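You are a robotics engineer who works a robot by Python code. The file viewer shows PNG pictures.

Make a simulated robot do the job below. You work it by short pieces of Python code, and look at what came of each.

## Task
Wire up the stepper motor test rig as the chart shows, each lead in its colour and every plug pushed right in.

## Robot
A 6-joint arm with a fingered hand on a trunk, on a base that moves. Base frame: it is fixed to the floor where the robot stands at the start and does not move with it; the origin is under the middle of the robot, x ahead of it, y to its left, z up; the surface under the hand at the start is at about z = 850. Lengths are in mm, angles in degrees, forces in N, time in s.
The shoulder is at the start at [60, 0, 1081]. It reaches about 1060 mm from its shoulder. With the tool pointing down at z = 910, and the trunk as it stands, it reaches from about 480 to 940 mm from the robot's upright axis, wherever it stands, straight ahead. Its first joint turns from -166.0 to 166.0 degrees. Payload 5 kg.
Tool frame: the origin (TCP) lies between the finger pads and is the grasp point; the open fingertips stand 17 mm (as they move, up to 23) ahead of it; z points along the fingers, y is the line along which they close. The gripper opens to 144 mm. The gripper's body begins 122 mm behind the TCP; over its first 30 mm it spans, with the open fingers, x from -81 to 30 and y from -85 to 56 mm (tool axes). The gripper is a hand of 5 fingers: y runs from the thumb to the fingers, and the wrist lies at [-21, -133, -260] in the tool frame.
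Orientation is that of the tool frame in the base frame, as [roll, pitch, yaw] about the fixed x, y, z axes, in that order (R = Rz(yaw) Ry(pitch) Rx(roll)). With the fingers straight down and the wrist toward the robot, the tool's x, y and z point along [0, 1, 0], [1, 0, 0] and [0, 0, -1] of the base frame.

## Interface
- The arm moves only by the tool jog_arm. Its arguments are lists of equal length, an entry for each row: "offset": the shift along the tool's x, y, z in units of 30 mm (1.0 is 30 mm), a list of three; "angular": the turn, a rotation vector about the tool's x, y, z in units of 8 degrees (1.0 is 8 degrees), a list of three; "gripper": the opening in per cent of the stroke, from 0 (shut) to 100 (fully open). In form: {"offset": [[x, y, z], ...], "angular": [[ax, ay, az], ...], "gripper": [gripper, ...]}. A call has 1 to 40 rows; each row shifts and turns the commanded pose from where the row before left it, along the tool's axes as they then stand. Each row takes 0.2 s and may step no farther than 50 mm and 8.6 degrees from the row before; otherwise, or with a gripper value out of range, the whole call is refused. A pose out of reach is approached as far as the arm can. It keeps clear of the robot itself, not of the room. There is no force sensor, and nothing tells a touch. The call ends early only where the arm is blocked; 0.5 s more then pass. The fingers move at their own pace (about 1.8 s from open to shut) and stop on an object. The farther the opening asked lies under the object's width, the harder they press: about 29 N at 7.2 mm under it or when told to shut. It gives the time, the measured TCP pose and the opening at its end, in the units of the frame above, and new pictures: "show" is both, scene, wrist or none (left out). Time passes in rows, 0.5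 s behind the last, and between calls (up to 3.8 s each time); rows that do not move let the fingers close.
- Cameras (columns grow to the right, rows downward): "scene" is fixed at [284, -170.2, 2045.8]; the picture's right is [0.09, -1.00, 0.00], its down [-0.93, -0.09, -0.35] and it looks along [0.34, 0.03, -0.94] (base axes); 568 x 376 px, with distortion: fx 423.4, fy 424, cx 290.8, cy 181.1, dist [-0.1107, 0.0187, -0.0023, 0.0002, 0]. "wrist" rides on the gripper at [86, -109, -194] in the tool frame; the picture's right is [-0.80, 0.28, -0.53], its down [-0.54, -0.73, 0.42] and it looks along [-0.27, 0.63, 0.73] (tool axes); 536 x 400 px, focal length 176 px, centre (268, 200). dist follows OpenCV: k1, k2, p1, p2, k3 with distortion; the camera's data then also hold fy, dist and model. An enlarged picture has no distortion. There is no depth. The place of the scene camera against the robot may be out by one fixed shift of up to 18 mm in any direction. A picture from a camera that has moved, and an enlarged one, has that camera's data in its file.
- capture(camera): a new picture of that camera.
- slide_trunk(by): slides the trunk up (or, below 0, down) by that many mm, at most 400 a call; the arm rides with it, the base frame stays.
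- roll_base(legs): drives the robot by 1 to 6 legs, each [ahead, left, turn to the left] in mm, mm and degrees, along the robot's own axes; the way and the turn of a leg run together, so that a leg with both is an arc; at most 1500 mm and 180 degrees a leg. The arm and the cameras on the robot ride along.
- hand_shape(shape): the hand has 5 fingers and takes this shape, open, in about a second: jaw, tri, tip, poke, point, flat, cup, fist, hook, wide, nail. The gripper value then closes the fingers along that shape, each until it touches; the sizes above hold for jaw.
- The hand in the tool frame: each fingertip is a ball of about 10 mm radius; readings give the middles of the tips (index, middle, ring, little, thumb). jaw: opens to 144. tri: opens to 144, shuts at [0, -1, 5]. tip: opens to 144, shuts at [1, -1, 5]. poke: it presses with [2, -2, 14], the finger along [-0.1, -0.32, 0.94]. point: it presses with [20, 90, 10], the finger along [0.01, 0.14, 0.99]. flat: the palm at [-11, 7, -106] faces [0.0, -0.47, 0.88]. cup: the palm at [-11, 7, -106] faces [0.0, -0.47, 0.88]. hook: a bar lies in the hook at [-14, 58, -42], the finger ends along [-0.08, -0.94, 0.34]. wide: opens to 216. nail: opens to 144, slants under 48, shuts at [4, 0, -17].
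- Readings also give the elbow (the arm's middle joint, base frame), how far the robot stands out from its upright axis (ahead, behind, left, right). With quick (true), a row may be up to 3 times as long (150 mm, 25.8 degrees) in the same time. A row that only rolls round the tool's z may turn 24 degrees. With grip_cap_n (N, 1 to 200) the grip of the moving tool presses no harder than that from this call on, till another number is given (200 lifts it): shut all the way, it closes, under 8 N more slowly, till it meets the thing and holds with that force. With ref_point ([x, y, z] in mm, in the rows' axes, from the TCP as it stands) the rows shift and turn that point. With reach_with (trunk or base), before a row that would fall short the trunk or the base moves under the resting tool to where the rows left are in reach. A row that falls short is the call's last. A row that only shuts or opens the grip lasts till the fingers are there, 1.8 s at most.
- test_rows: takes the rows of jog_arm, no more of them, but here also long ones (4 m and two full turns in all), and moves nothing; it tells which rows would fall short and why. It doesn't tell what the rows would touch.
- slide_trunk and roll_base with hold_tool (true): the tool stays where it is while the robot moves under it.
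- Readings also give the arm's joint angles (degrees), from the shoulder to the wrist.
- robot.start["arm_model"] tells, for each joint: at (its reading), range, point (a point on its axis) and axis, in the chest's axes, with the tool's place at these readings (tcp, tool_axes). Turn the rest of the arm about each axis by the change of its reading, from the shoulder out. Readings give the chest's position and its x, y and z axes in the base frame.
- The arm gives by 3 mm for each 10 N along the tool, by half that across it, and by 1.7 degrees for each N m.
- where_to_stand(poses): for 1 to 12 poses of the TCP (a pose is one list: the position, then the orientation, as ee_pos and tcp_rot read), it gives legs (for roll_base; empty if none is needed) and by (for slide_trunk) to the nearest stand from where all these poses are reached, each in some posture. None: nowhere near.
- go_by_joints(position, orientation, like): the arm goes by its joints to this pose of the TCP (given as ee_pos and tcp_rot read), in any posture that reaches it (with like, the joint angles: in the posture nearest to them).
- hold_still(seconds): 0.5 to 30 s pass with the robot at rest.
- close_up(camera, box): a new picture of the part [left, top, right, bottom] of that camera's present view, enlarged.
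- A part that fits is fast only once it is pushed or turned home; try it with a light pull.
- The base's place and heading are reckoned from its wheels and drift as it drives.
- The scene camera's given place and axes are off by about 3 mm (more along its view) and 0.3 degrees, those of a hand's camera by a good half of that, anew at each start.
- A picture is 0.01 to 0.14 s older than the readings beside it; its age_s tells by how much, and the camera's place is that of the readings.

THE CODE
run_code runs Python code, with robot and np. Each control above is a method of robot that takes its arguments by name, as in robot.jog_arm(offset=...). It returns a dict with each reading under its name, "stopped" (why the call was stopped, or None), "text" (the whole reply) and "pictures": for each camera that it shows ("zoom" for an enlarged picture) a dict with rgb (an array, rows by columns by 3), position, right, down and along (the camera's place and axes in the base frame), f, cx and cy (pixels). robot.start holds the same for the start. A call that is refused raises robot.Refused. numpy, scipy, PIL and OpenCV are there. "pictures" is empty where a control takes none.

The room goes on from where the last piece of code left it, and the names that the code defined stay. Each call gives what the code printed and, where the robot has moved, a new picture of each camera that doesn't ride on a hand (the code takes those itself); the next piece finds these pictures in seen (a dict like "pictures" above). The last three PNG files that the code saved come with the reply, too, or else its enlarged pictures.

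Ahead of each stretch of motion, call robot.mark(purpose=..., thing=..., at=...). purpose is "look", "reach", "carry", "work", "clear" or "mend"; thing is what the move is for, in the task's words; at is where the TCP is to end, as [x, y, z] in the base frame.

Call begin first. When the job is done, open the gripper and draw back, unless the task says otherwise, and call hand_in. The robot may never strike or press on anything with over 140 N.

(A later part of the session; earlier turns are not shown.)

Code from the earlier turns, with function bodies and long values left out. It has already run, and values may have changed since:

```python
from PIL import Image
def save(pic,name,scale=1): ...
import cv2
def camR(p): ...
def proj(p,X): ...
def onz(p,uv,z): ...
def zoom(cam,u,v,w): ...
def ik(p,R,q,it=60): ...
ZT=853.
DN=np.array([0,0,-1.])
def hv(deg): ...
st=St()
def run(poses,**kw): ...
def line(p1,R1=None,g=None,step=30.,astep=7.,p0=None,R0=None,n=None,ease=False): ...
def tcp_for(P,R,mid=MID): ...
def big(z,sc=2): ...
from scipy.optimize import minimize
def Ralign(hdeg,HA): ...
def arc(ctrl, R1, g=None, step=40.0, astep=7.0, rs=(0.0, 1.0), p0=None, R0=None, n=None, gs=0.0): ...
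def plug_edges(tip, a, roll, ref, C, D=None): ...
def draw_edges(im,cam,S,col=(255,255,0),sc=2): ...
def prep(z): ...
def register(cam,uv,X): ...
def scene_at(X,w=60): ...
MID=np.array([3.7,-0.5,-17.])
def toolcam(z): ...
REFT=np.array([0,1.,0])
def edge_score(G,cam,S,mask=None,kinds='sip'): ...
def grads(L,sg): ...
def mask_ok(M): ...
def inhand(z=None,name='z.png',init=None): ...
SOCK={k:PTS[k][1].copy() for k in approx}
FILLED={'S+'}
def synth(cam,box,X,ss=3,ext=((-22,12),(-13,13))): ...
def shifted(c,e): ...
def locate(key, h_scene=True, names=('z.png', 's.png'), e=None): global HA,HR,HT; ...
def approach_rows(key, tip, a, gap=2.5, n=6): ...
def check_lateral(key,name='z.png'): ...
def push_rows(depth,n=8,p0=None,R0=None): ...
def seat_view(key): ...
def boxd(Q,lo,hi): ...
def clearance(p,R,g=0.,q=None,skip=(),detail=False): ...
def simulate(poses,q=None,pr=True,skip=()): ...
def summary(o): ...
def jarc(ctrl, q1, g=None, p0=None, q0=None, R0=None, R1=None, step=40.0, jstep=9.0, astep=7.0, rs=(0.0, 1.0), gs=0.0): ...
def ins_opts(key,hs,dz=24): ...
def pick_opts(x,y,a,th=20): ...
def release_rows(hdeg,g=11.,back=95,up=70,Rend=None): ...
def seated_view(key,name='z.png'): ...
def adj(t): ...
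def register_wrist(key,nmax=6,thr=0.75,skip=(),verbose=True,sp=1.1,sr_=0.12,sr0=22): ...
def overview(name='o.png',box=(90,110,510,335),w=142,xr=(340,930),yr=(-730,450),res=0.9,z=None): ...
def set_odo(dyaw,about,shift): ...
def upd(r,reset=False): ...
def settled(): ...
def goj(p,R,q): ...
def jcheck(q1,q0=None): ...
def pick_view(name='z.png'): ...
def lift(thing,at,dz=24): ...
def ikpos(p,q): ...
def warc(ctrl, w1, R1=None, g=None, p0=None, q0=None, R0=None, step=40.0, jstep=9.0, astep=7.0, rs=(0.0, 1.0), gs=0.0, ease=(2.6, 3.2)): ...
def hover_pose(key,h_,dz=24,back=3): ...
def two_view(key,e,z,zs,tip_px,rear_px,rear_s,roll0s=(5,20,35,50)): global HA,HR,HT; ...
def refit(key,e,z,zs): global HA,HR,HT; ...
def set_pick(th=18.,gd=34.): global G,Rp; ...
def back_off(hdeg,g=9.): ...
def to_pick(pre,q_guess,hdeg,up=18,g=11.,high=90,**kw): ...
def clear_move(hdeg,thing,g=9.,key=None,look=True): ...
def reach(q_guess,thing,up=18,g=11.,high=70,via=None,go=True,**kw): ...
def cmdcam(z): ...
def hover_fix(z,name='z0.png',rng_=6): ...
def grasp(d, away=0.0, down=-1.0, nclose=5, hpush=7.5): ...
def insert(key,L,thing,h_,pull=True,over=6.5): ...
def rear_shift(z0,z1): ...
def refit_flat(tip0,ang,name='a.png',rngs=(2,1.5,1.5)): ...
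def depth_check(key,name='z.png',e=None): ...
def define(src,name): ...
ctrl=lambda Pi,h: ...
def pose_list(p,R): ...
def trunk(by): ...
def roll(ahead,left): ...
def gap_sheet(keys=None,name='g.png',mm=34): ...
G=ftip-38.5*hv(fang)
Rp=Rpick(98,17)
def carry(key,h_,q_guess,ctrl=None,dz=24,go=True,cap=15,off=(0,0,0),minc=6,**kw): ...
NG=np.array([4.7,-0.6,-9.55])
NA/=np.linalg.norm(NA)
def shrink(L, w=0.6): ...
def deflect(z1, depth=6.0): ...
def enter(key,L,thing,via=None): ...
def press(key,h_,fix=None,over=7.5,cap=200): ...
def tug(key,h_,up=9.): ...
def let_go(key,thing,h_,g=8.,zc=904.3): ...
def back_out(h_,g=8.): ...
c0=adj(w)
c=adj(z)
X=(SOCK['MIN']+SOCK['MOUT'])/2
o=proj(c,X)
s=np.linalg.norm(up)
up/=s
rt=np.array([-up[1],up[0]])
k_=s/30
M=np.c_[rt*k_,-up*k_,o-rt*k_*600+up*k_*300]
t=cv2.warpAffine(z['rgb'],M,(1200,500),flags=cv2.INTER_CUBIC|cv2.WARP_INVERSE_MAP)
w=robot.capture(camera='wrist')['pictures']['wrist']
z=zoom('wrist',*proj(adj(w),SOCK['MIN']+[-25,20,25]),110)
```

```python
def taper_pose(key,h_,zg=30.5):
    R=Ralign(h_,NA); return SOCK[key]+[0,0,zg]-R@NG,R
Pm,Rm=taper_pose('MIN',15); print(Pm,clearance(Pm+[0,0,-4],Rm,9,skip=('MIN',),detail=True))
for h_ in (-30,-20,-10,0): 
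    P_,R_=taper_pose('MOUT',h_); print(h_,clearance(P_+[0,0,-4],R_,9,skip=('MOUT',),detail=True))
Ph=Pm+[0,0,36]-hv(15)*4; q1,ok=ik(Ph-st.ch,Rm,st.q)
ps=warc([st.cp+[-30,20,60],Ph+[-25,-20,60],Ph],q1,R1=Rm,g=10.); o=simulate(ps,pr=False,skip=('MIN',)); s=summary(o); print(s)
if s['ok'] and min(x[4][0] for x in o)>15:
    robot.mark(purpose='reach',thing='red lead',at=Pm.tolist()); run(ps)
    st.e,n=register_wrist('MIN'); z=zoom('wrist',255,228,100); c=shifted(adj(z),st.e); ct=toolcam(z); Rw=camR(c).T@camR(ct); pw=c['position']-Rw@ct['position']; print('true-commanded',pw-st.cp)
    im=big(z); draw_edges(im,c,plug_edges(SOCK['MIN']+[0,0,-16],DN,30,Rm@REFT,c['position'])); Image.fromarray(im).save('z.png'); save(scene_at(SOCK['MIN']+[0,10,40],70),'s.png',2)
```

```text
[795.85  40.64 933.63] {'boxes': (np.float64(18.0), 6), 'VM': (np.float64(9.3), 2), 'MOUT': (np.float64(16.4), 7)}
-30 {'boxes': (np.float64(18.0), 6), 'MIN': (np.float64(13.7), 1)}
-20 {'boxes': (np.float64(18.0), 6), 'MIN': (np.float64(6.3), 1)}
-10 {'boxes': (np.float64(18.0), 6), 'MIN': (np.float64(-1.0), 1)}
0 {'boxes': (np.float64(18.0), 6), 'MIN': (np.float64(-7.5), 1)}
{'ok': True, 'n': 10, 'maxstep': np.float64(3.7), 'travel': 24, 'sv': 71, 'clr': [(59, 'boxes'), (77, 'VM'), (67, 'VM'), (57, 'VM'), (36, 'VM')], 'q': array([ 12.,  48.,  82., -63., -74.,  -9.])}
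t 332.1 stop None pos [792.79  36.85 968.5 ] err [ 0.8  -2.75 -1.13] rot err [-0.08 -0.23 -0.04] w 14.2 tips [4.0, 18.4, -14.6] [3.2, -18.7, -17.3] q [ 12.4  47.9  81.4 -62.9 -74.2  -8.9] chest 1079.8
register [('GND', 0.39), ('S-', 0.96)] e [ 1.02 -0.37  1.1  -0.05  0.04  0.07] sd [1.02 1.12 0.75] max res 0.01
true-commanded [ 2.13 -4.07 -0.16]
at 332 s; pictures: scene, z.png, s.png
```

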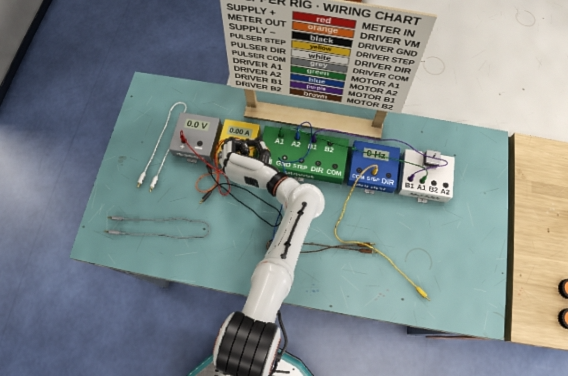

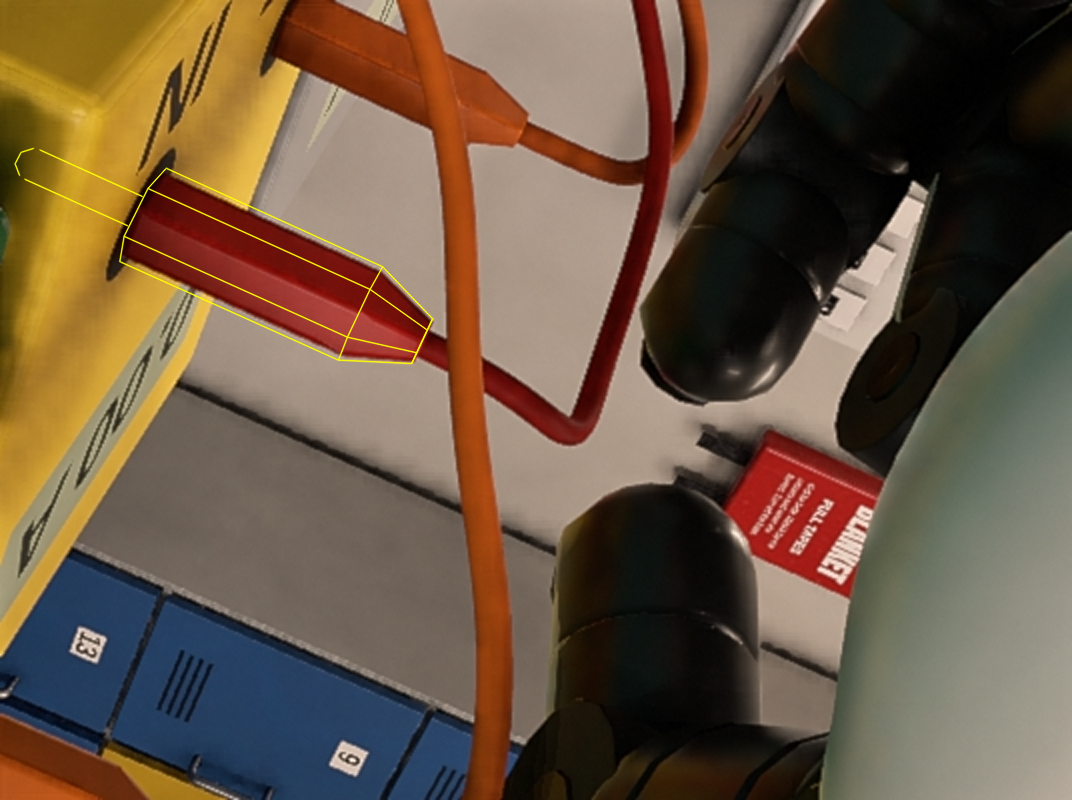

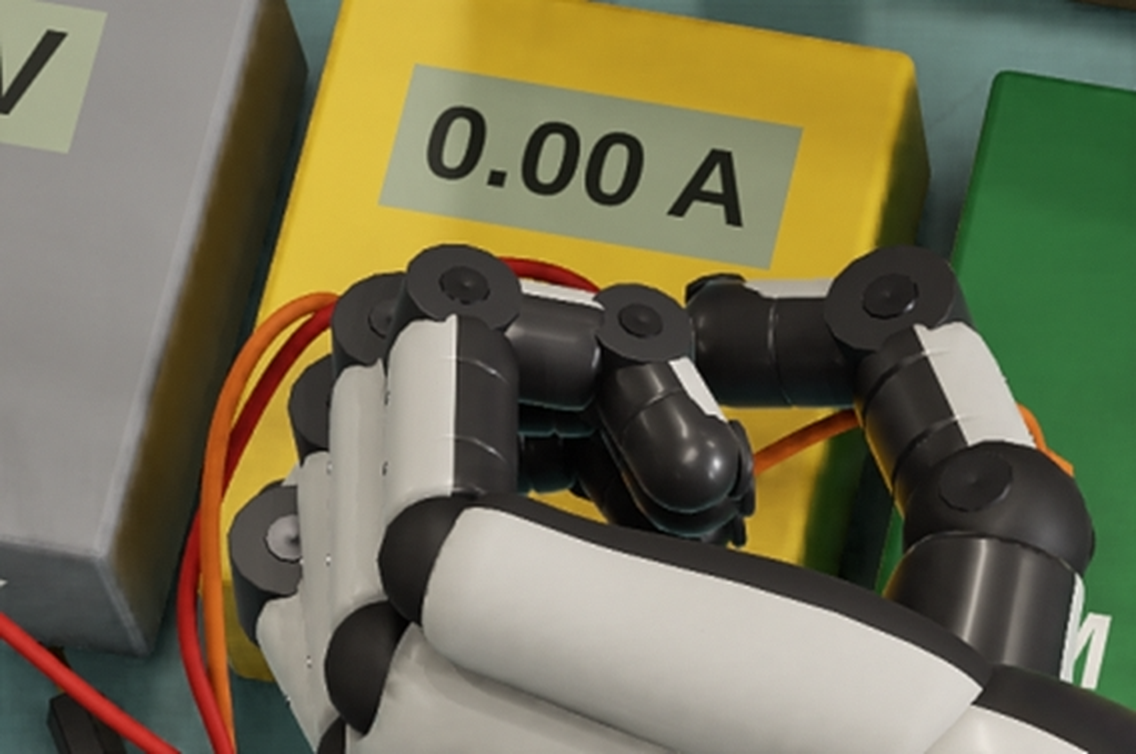

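```python
st.cp=st.cp+[2.0,-3.8,0.3]
def taper_press(key,h_,P,R,thing,depth=7.5,g=9.):
    robot.mark(purpose='work',thing=thing,at=(P+[0,0,-1]).tolist())
    run([(P,R,0.)]*4,grip_cap_n=8)
    run([(P+[0,0,-k],R,0.) for k in (0,2,4.5,depth-1,depth,depth)],grip_cap_n=25)
    run(line(P+[0,0,0.5],n=3),grip_cap_n=4)
    gap_sheet()
h=hv(15); ps=arc([Pm-h*5+[0,0,14],Pm-h*4+[0,0,1],Pm],Rm,10.,n=6); run(ps); save(zoom('wrist',255,228,100),'z.png',2)
```

```text
t 333.6 stop None pos [794.27  43.95 932.4 ] err [-1.58  3.32 -1.23] rot err [-0.33 -0.21  0.19] w 14.2 tips [4.0, 18.4, -14.6] [3.5, -18.6, -17.4] q [ 11.7  51.5  80.8 -61.2 -73.9 -12.4] chest 1079.8
at 334 s; pictures: scene, z.png
```

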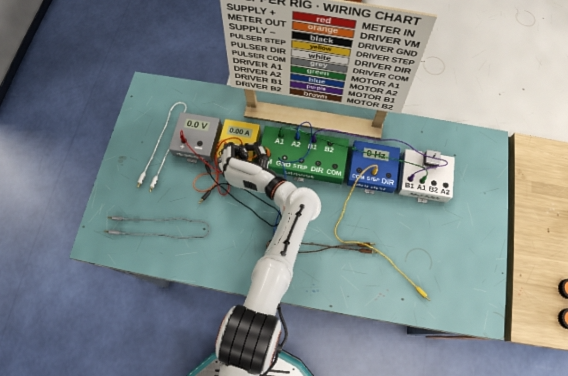

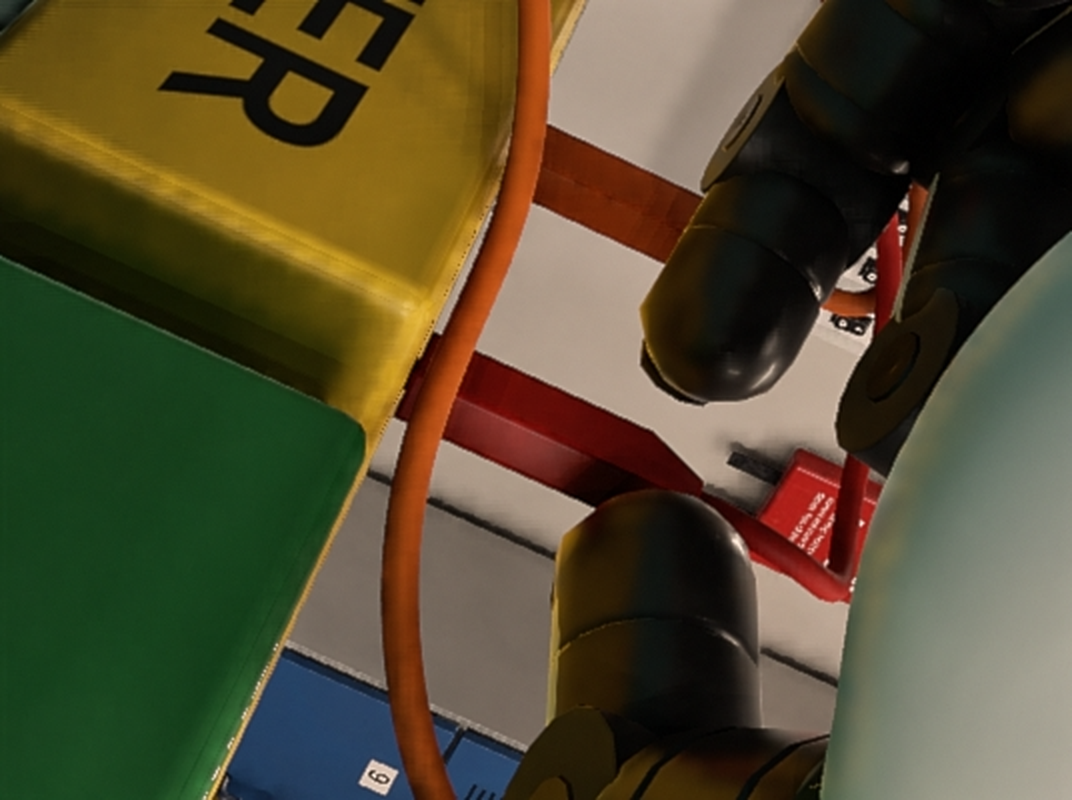

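```python
st.cp=st.cp+[-1.2,3.6,0]
taper_press('MIN',15,Pm,Rm,'red lead')
```

```text
t 334.9 stop None pos [795.28  39.86 930.9 ] err [-0.57 -0.78 -2.73] rot err [-0.28 -0.29 -0.11] w 4.2 tips [5.5, 11.8, -16.2] [3.6, -12.3, -17.6] q [ 12.1  51.7  80.6 -61.3 -74.3 -12.1] chest 1079.8
t 336.6 stop None pos [794.59  39.25 927.1 ] err [-1.27 -1.38  0.97] rot err [-0.22 -0.38 -0.02] w 4.4 tips [5.4, 13.3, -16.0] [2.5, -13.1, -17.9] q [ 12.2  52.3  80.4 -61.1 -74.4 -12.6] chest 1080.4
t 337.7 stop None pos [795.09  39.26 932.2 ] err [-0.77 -1.38 -1.93] rot err [-0.29 -0.09  0.08] w 3.0 tips [4.8, 11.9, -15.1] [4.6, -12.5, -18.1] q [ 12.1  51.5  80.8 -61.3 -74.2 -12.1] chest 1080.7
camera z 901.6127533484826
at 338 s; pictures: scene, g.png
```

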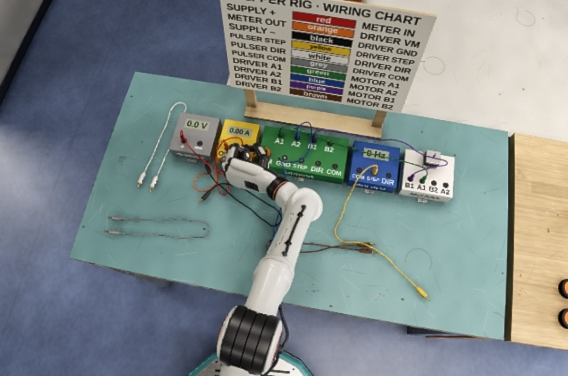

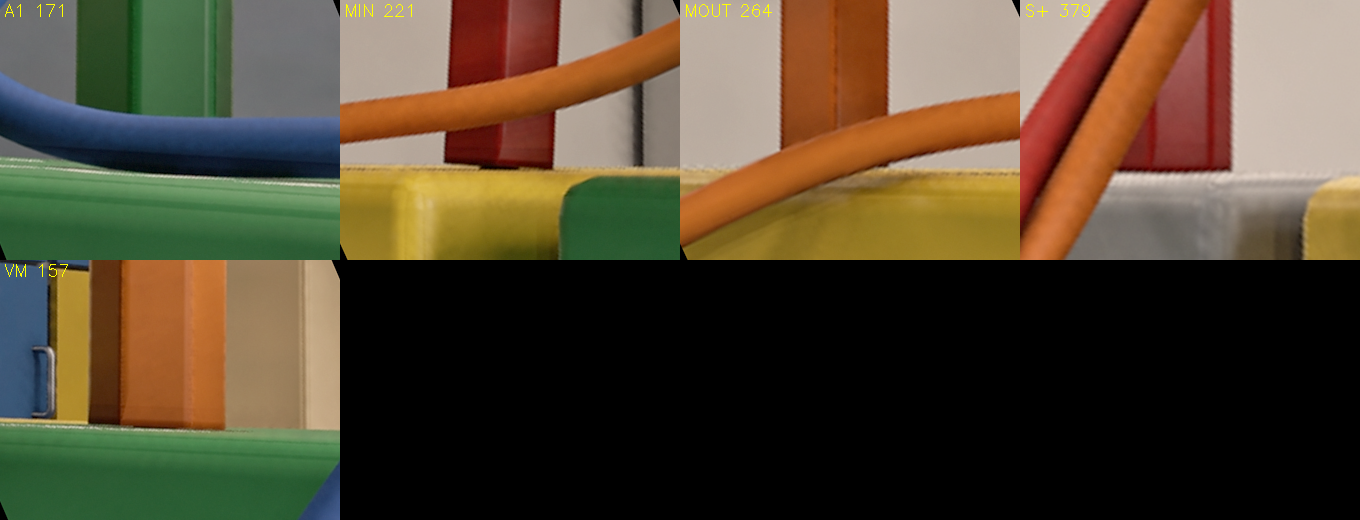

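```python
st.cp=st.cp+[-0.3,-1.6,-2.0]
P=Pm+[0,0,1.2]; run([(st.cp,Rm,6.),(P,Rm,6.)])
taper_press('MIN',15,P,Rm,'red lead',depth=8)
```

```text
t 339.0 stop None pos [795.09  39.06 936.  ] err [-0.77 -1.58  1.17] rot err [-0.18 -0.16 -0.03] w 9.3 tips [5.1, 15.7, -15.7] [3.1, -14.8, -18.1] q [ 12.   51.3  80.6 -61.3 -74.3 -11.8] chest 1080.7
t 340.5 stop None pos [794.89  39.06 936.1 ] err [-0.97 -1.58  1.27] rot err [-0.18 -0.16 -0.03] w 1.1 tips [5.4, 11.0, -15.1] [2.9, -11.3, -18.9] q [ 12.   51.3  80.7 -61.3 -74.2 -11.8] chest 1080.7
t 342.0 stop None pos [793.08  40.95 932.1 ] err [-2.77  0.31  5.27] rot err [-0.26 -0.08 -0.02] w 0.0 tips [5.4, 11.0, -15.1] [-0.8, -11.7, -16.6] q [ 12.   51.7  80.6 -61.4 -74.1 -12. ] chest 1082.3
t 343.1 stop None pos [795.18  41.46 935.4 ] err [-0.67  0.82  0.07] rot err [-0.17  0.16 -0.04] w 0.0 tips [5.4, 11.0, -15.1] [2.4, -12.0, -16.7] q [ 12.   51.3  80.5 -61.8 -73.9 -11.4] chest 1080.2
camera z 905.1028800631362
at 343 s; pictures: scene, g.png
```

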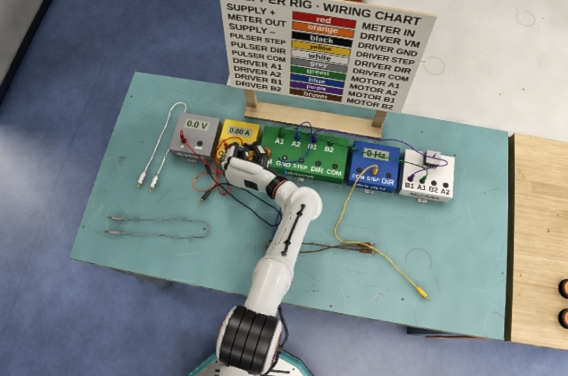

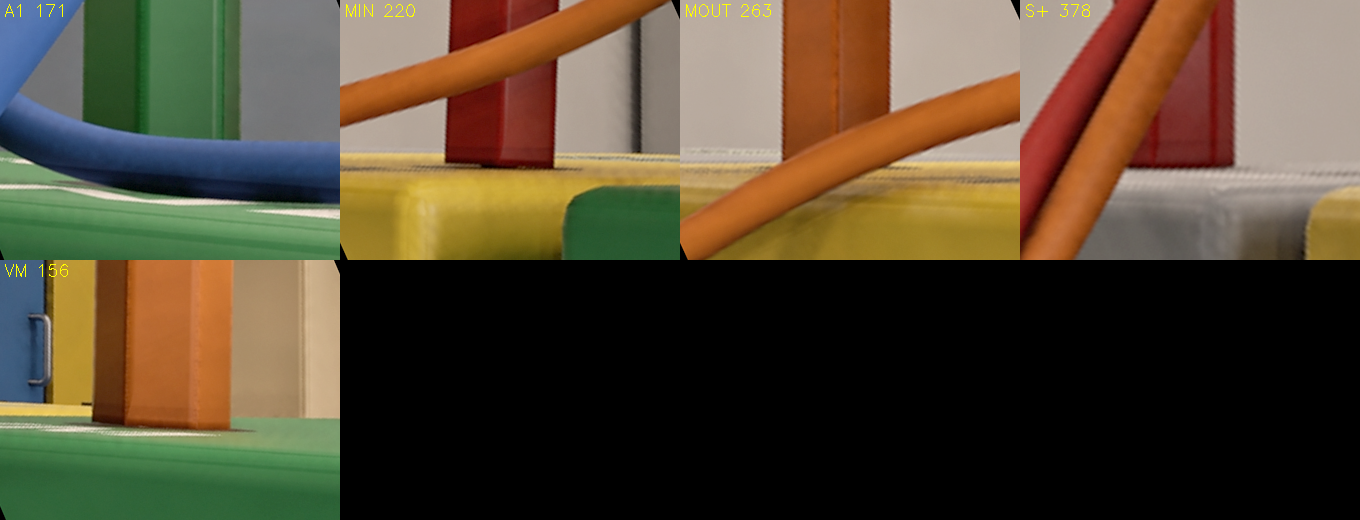

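```python
robot.mark(purpose='clear',thing='red lead',at=(st.cp+[0,0,40]).tolist())
run([(st.cp,Rm,9.)]*2); gap_sheet(['MIN','MOUT'],mm=20)
```

```text
t 344.2 stop None pos [795.28  41.86 936.6 ] err [-0.58  1.22  1.27] rot err [-0.17  0.06  0.06] w 13.6 tips [4.0, 16.7, -14.4] [3.4, -19.6, -17.7] q [ 11.9  51.4  80.3 -61.7 -73.9 -11.4] chest 1080.3
camera z 904.509649801925
at 344 s; pictures: scene, g.png
```

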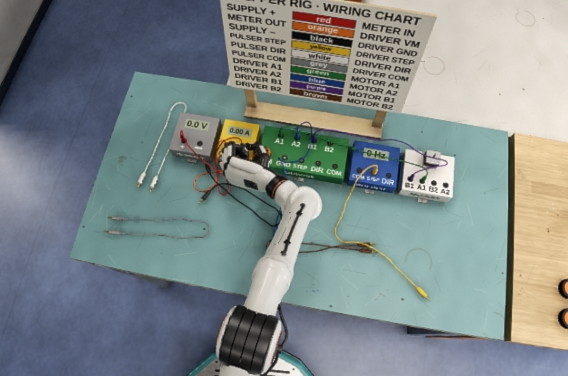

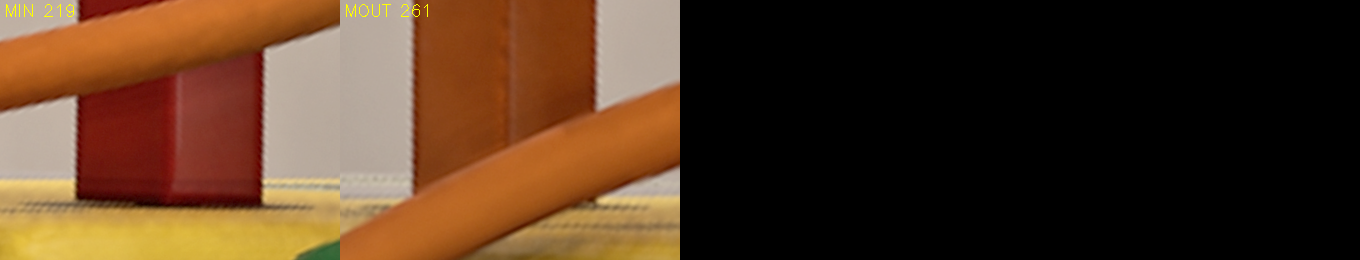

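```python
ftip,fang,froll=refit_flat((624,153),146,rngs=(4,3,2,1.5)); set_pick(th=17,gd=37)
pick_opts(G[0],G[1],fang,17)
Ph=tcp_for(G+[0,0,22],Rp,MID); q1,ok=ik(Ph-st.ch,Rp,[-5,50,70,-110,-70,110]); print(q1,ok)
h=hv(15); p0=st.cp.copy()
ps=[(p0-h*a+[0,0,b],Rm,9.) for a,b in ((4,2),(10,12),(16,30))]
ps+=warc([p0-h*45+[0,0,110],Ph+[0,0,150],Ph],q1,R1=Rp,g=11.,p0=ps[-1][0],rs=(0.05,0.9),ease=(1.3,3.2))
o=simulate(ps,pr=False,skip=('MIN',)); s=summary(o); print(s)
if ok and s['ok'] and min(x[4][0] for x in o)>8:
    robot.mark(purpose='reach',thing='black lead',at=tcp_for(G,Rp,MID).tolist()); run(ps); z=pick_view(); d=hover_fix(z)
```

```text
tip [623.26 153.31 856.45] ang 146.6 roll 17.4
pick [[1, 54, 65, 27, 71, -95], [1, 54, 65, -114, -71, 124]]
[   0.58   52.47   65.19 -113.94  -73.    126.58] True
{'ok': True, 'n': 22, 'maxstep': np.float64(8.4), 'travel': 145, 'sv': 59, 'clr': [(11, 'VM'), (26, 'VM'), (63, 'VM'), (86, 'VM'), (102, 'boxes'), (104, 'boxes'), (106, 'boxes'), (108, 'boxes'), (81, 'MOUT'), (56, 'MOUT'), (25, 'boxes')], 'q': array([   1.,   52.,   65., -114.,  -73.,  127.])}
t 349.1 stop None pos [652.78 135.81 865.2 ] err [-0.45  1.66 -1.62] rot err [-0.    0.    0.37] w 14.3 tips [4.4, 17.5, -14.7] [4.0, -19.2, -17.4] q [   0.8   52.8   64.7 -114.   -73.3  126.7] chest 1080.3
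plug seen off by [1.93 3.62 0.  ]
at 349 s; pictures: scene, a.png, z.png, z0.png
```

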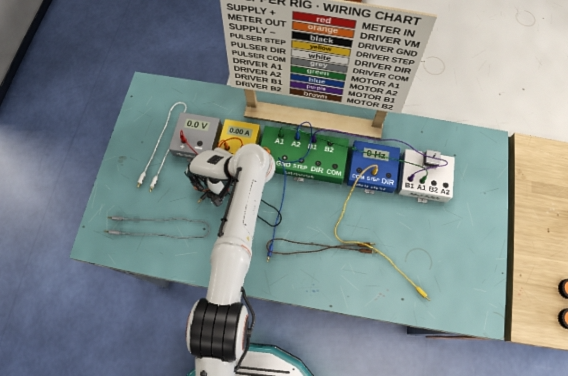

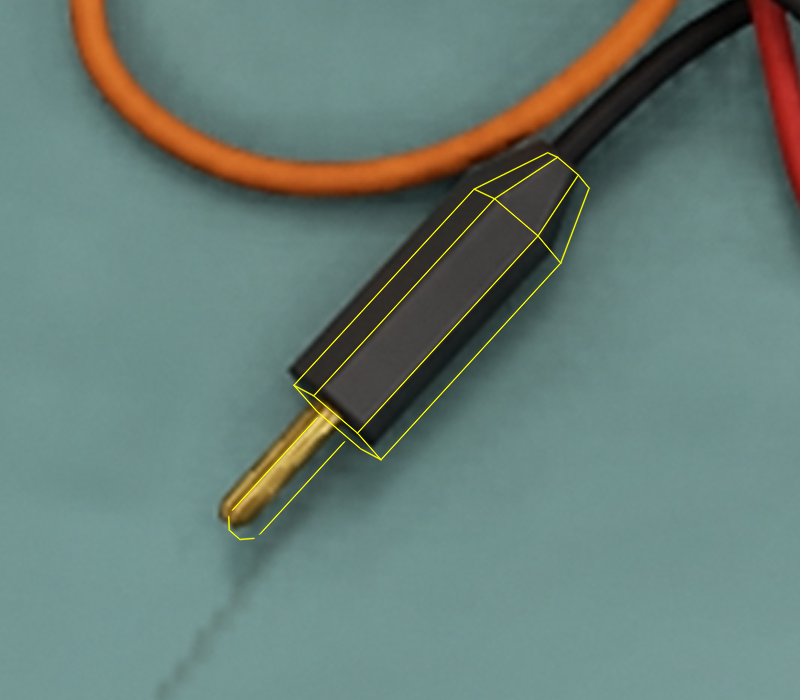

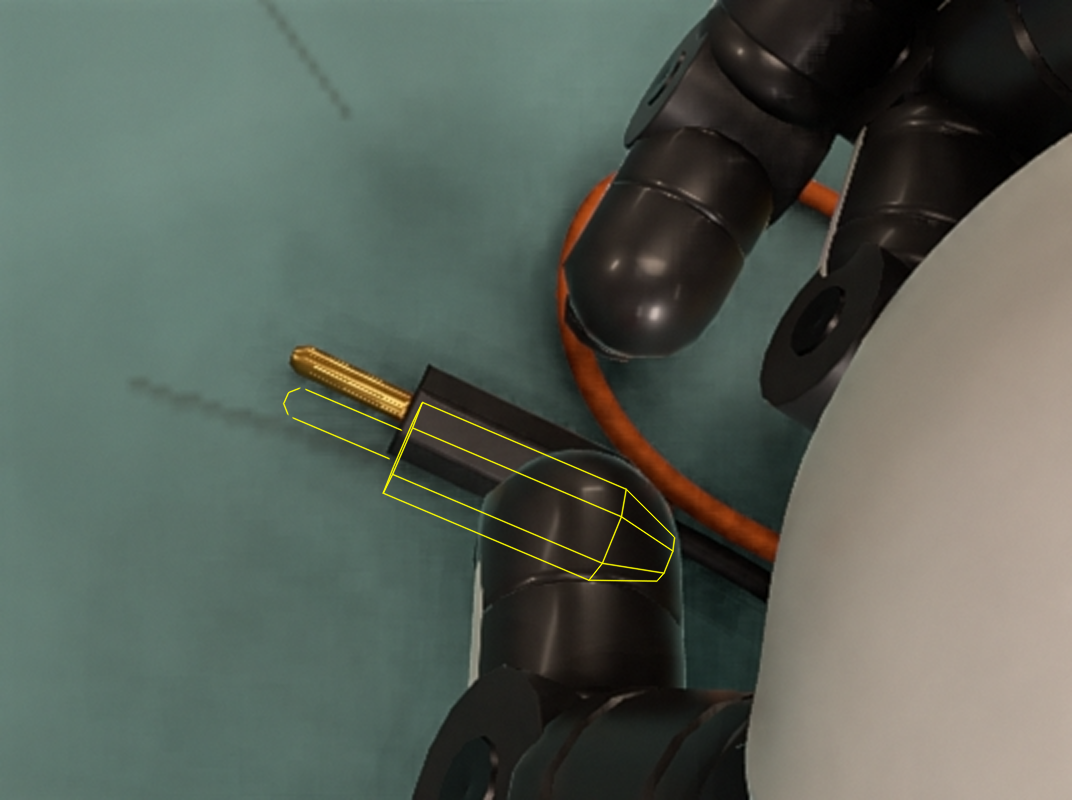

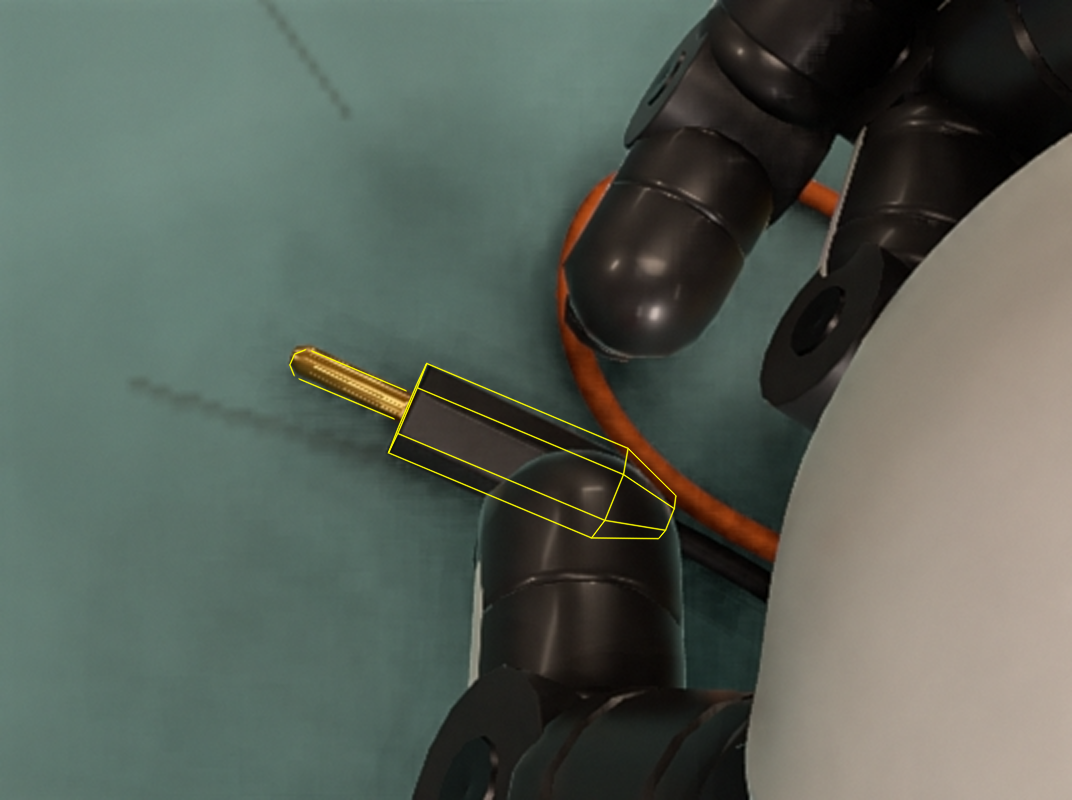

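```python
c=cmdcam(z); c['position']=c['position']-np.array([0.,0,0]); SC=np.array([284,-170.2,2045.8])
curve=np.array([[860-0.32*v,260-0.32*u] for u,v in [(460,530),(447,560),(430,580),(400,603),(370,615),(335,616),(300,603),(275,570)]]); t=np.linspace(0,len(curve)-1,200); cv_=np.c_[np.interp(t,range(len(curve)),curve[:,0]),np.interp(t,range(len(curve)),curve[:,1])]
true_tip=np.array([625.2,154.7,0]); off=(ftip+d-true_tip)*[1,1,0]; print('frame offset',off)
a=hv(fang); yv=Rp[:,1]
for uv in [(740,528),(660,478),(615,430),(580,370),(566,300),(585,210)]:
    best=None
    for hh in np.arange(1.5,25,0.5):
        X=onz(c,np.array(uv)/2,ZT+hh)-off; Y=SC[:2]+(X[:2]-SC[:2])*(SC[2]-ZT-3)/(SC[2]-X[2]); e_=np.linalg.norm(cv_-Y,axis=1).min()
        if best is None or e_<best[0]: best=(e_,hh,X)
    v=best[2]-true_tip; print(uv,'height',best[1],'res',round(best[0],1),'s',round(-v@a,1),'y',round(v@yv,1))
```

```text
frame offset [-0.01  2.22  0.  ]
(740, 528) height 24.5 res 0.9 s 57.2 y -7.4
(660, 478) height 20.5 res 0.2 s 47.1 y -3.3
(615, 430) height 17.5 res 0.1 s 40.5 y 1.9
(580, 370) height 11.0 res 0.1 s 34.7 y 11.4
(566, 300) height 1.5 res 0.5 s 30.7 y 26.1
(585, 210) height 24.5 res 1.6 s 27.0 y 25.4
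at 349 s; pictures: none, as the robot has not moved
```

```python
import inspect
zw=zoom('wrist',262,232,130); save(zw,'w.png',2)
zs=scene_at([660,130,860],90); save(zs,'s.png',2)
ts=overview('o.png',xr=(450,860),yr=(-200,300),res=0.5)
print(st.r['fingertips'])
```

```text
[[4.4, 17.5, -14.7], [-13.6, -4.8, -66.7], [-34.1, -10.4, -78.4], [-51.6, -12.3, -87.3], [4.0, -19.2, -17.4]]
at 349 s; pictures: w.png, s.png, o.png
```

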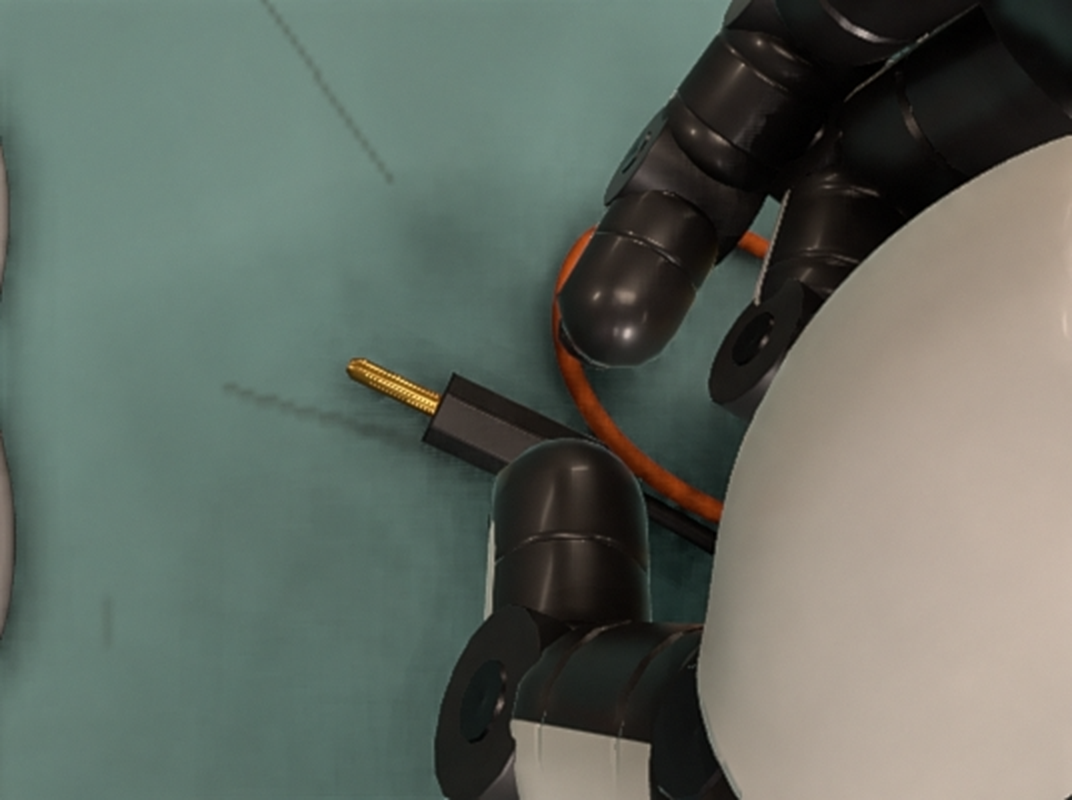

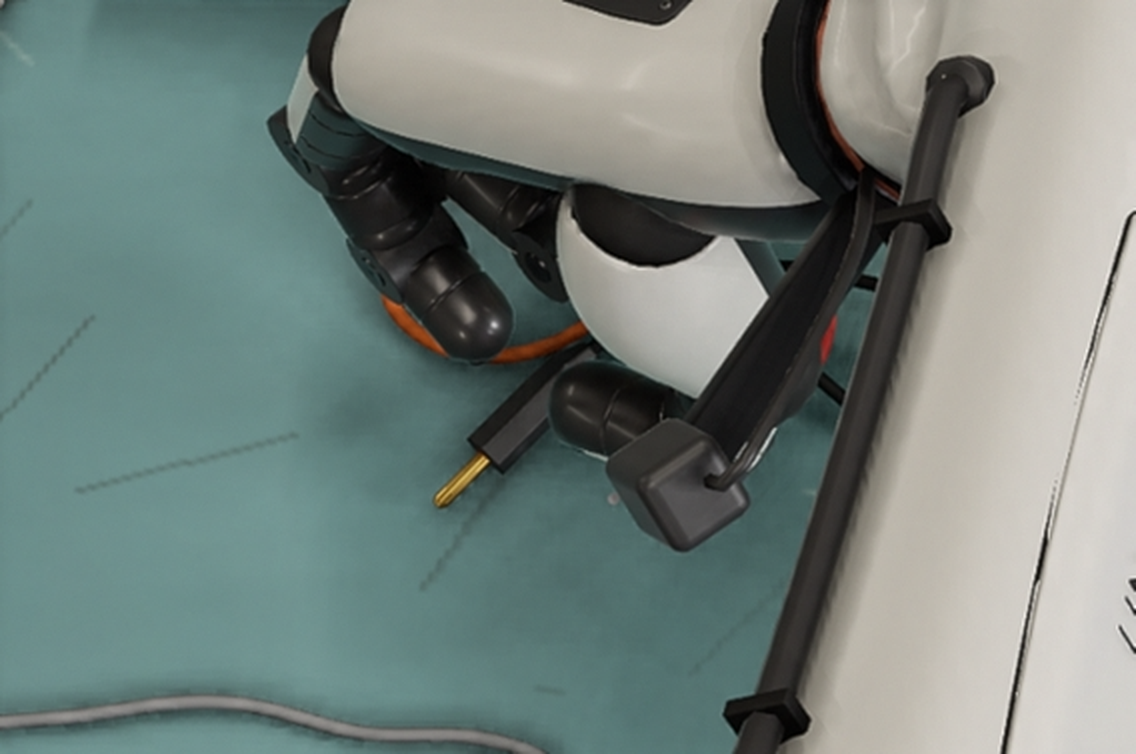

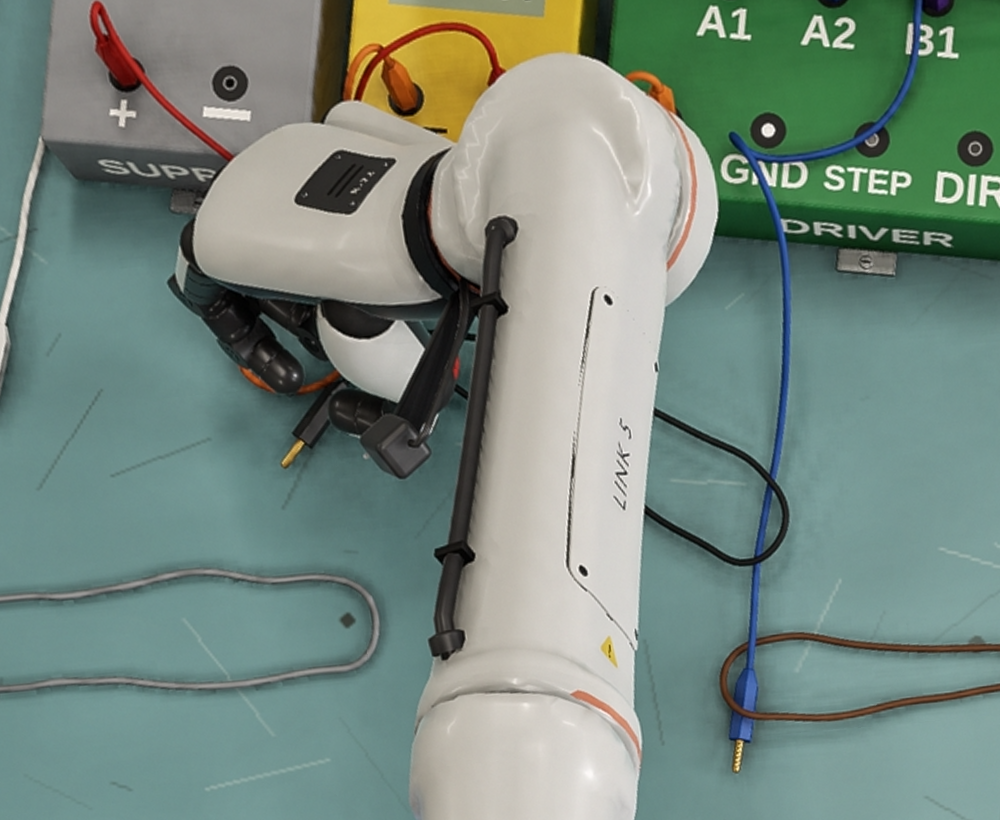

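```python
a_=hv(fang); P=tcp_for(G+d,Rp,MID)
robot.mark(purpose='reach',thing='black plug',at=P.tolist())
ps=[(P+a_*s_+[0,0,z_],Rp,11.) for s_,z_ in ((4,18),(11,17),(17,13),(19,7),(18,2.5))]
run(ps)
zw=zoom('wrist',262,232,130); save(zw,'w.png',2)
zs=scene_at([660,130,860],90); save(zs,'s.png',2)
```

```text
t 350.4 stop None pos [640.45 145.77 847.  ] err [ 0.32 -1.9  -0.32] rot err [-0.13 -0.03  0.3 ] w 14.3 tips [4.4, 17.5, -14.7] [4.0, -19.2, -17.4] q [  -0.1   52.    68.8 -113.7  -69.8  123.3] chest 1080.3
at 350 s; pictures: scene, w.png, s.png
```

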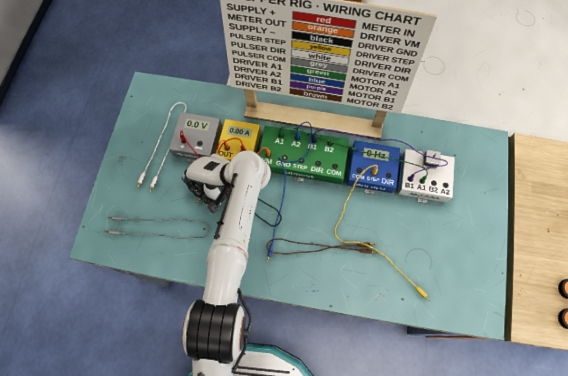

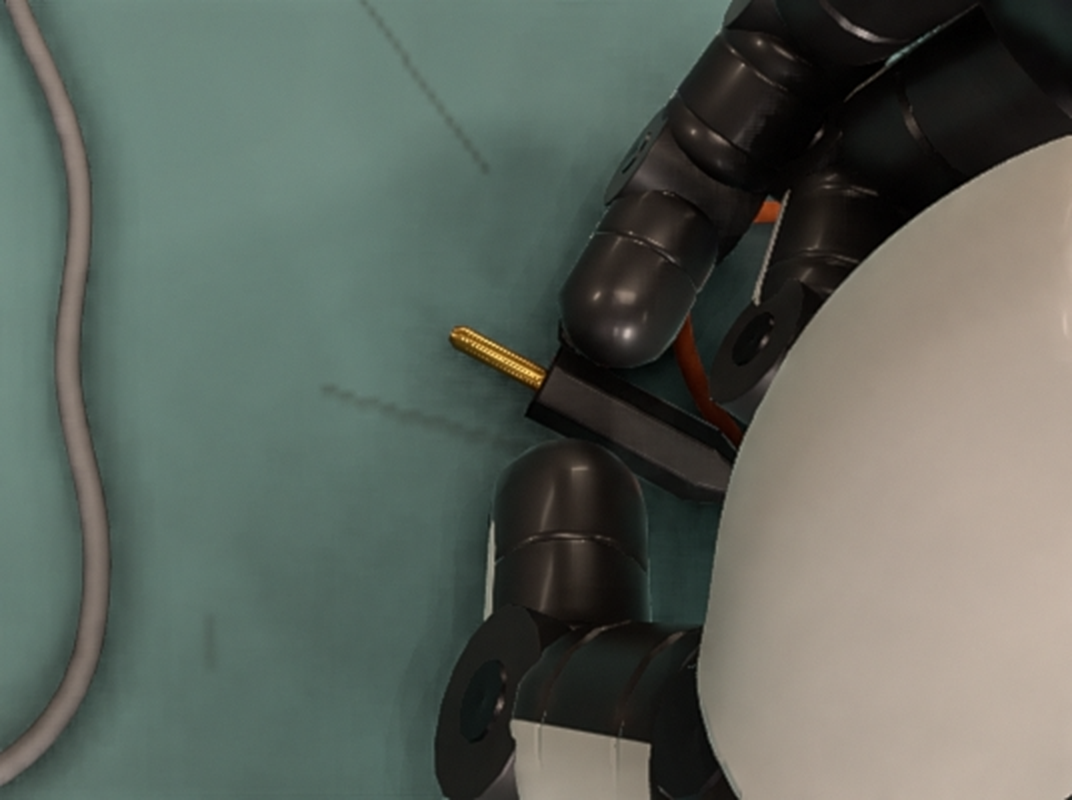

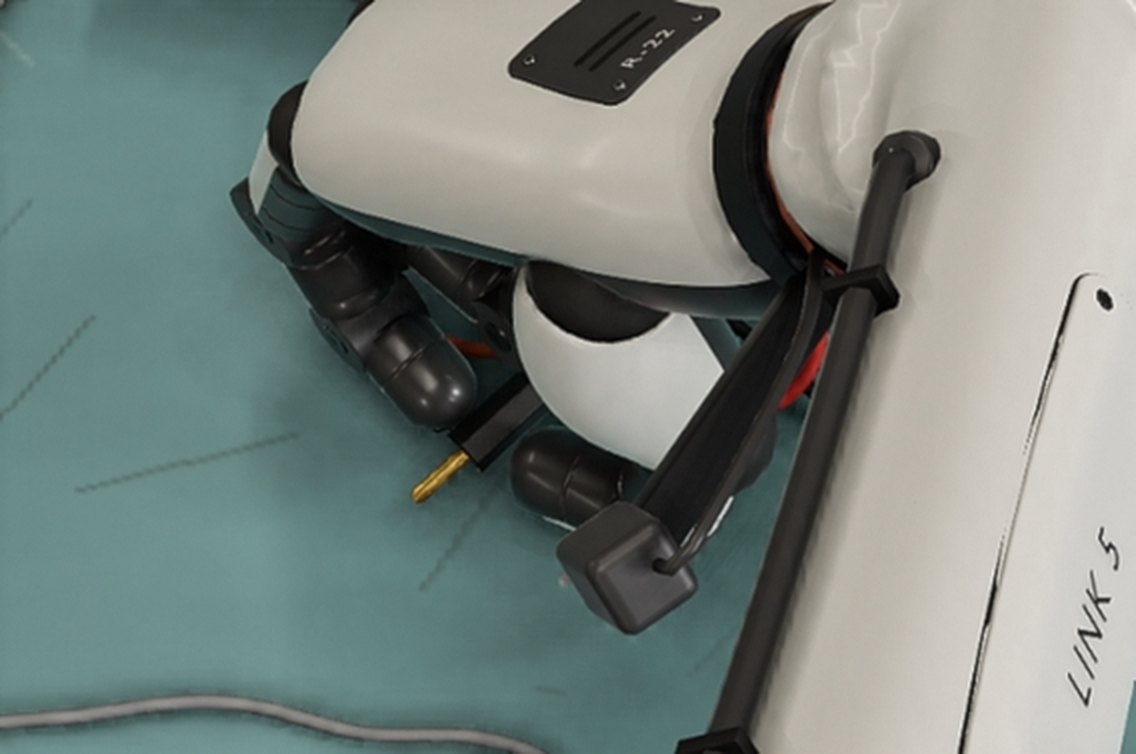

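```python
def hover_fix2(z,tip0,ang0,name='z0.png',rng_=8,da=12):
    c=cmdcam(z); L=prep(z); G1=grads(L,1.0); ct=toolcam(z)
    M=np.ones(z['rgb'].shape[:2],np.uint8); f=np.array(st.r['fingertips'])
    for A,B,r in ((f[4]+[0,1.5,0],f[4]+[0,-33,-16],12.5),(f[0],f[0]+[0,22,-10],10.5)):
        for t in np.linspace(0,1,20):
            X=A+(B-A)*t; uv=proj(ct,X); cv2.circle(M,(int(uv[0]),int(uv[1])),int(r*ct['f']/((X-ct['position'])@camR(ct)[2])),0,-1)
    M=M.astype(np.float32); a=hv(ang0); b=np.cross(-DN,a)
    fn=lambda x:-edge_score(G1,c,plug_edges(tip0+a*x[0]+b*x[1],hv(ang0+x[2]),0,-DN,c['position']),M,'sp')
    g=[(i,j,k) for i in np.arange(-rng_/2,rng_/2+.1,1) for j in np.arange(-rng_,rng_+.1,.7) for k in np.arange(-da,da+.1,2)]; x=np.array(g[int(np.argmin([fn(x) for x in g]))])
    x=minimize(fn,x,method='Nelder-Mead',options=dict(initial_simplex=x+np.vstack([np.zeros(3),np.diag([.3,.3,.6])]),xatol=.05)).x
    t=tip0+a*x[0]+b*x[1]; print(x,t)
    im=big(z); draw_edges(im,c,plug_edges(t,hv(ang0+x[2]),0,-DN,c['position'])); Image.fromarray(im).save(name)
    return t,ang0+x[2]
settled()
z=zoom('wrist',262,232,80); t2,a2=hover_fix2(z,ftip+d,fang)
print(st.cR.T@(t2-st.cp), st.cR.T@(t2-37*hv(a2)-st.cp))
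```

```text
settled [642.63 146.41 848.04] err [ 2.5  -1.27  0.73] rot err [-0.03 -0.1   0.33]
[ 5.16 -6.82 -6.19] [624.64 165.46 856.45]
[24.41  6.32 -2.09] [-10.77   2.33 -12.85]
at 350 s; pictures: z0.png
```

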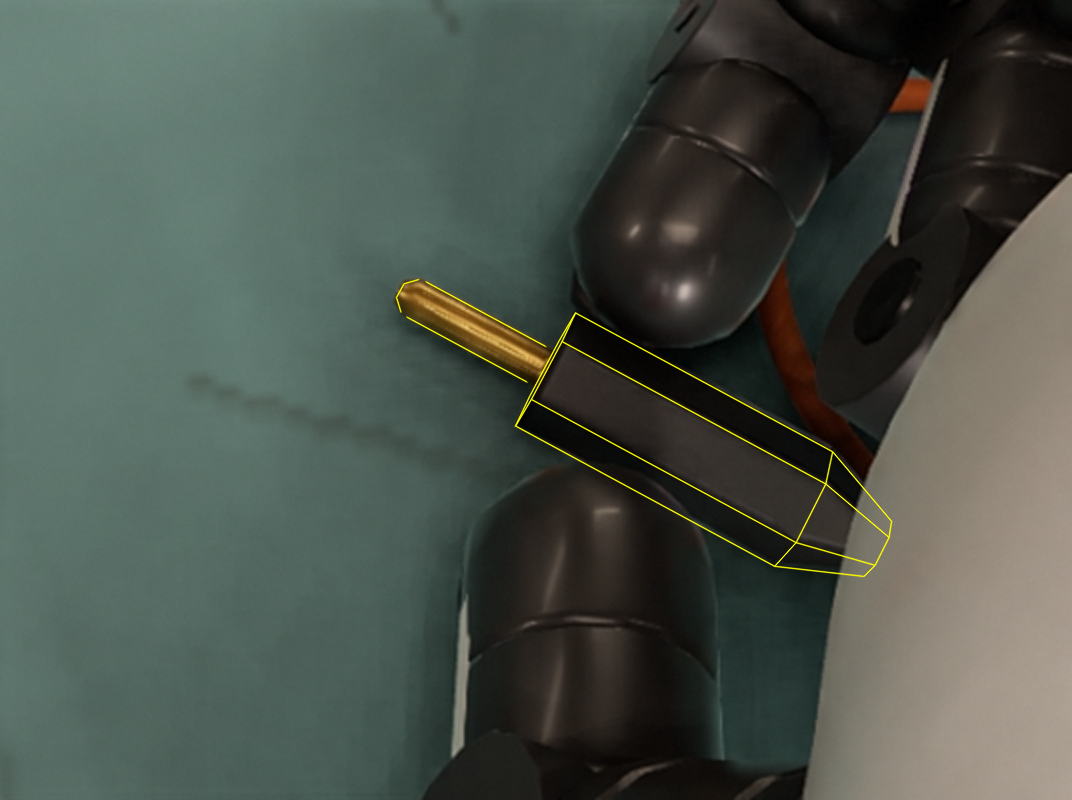

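```python
ftip,fang=t2.copy(),a2; set_pick(th=17,gd=36); P=tcp_for(G,Rp,MID)
print(P-st.cp)
run(line(P+[0,0,-0.7]+Rp[:,1]*0.8,Rp,n=4,ease=True))
zw=zoom('wrist',262,232,100); save(zw,'w.png',2)
zs=scene_at([660,130,860],70); save(zs,'s.png',2)
```

```text
[11.46 -3.86 -2.5 ]
t 351.7 stop None pos [650.46 144.2  845.  ] err [-1.65 -0.23  0.88] rot err [-0.07  0.06 -0.  ] w 15.1 tips [4.4, 17.5, -14.7] [3.3, -19.0, -17.9] q [   0.    50.8   71.4 -114.   -63.7  124.5] chest 1080.3
at 352 s; pictures: scene, w.png, s.png
```

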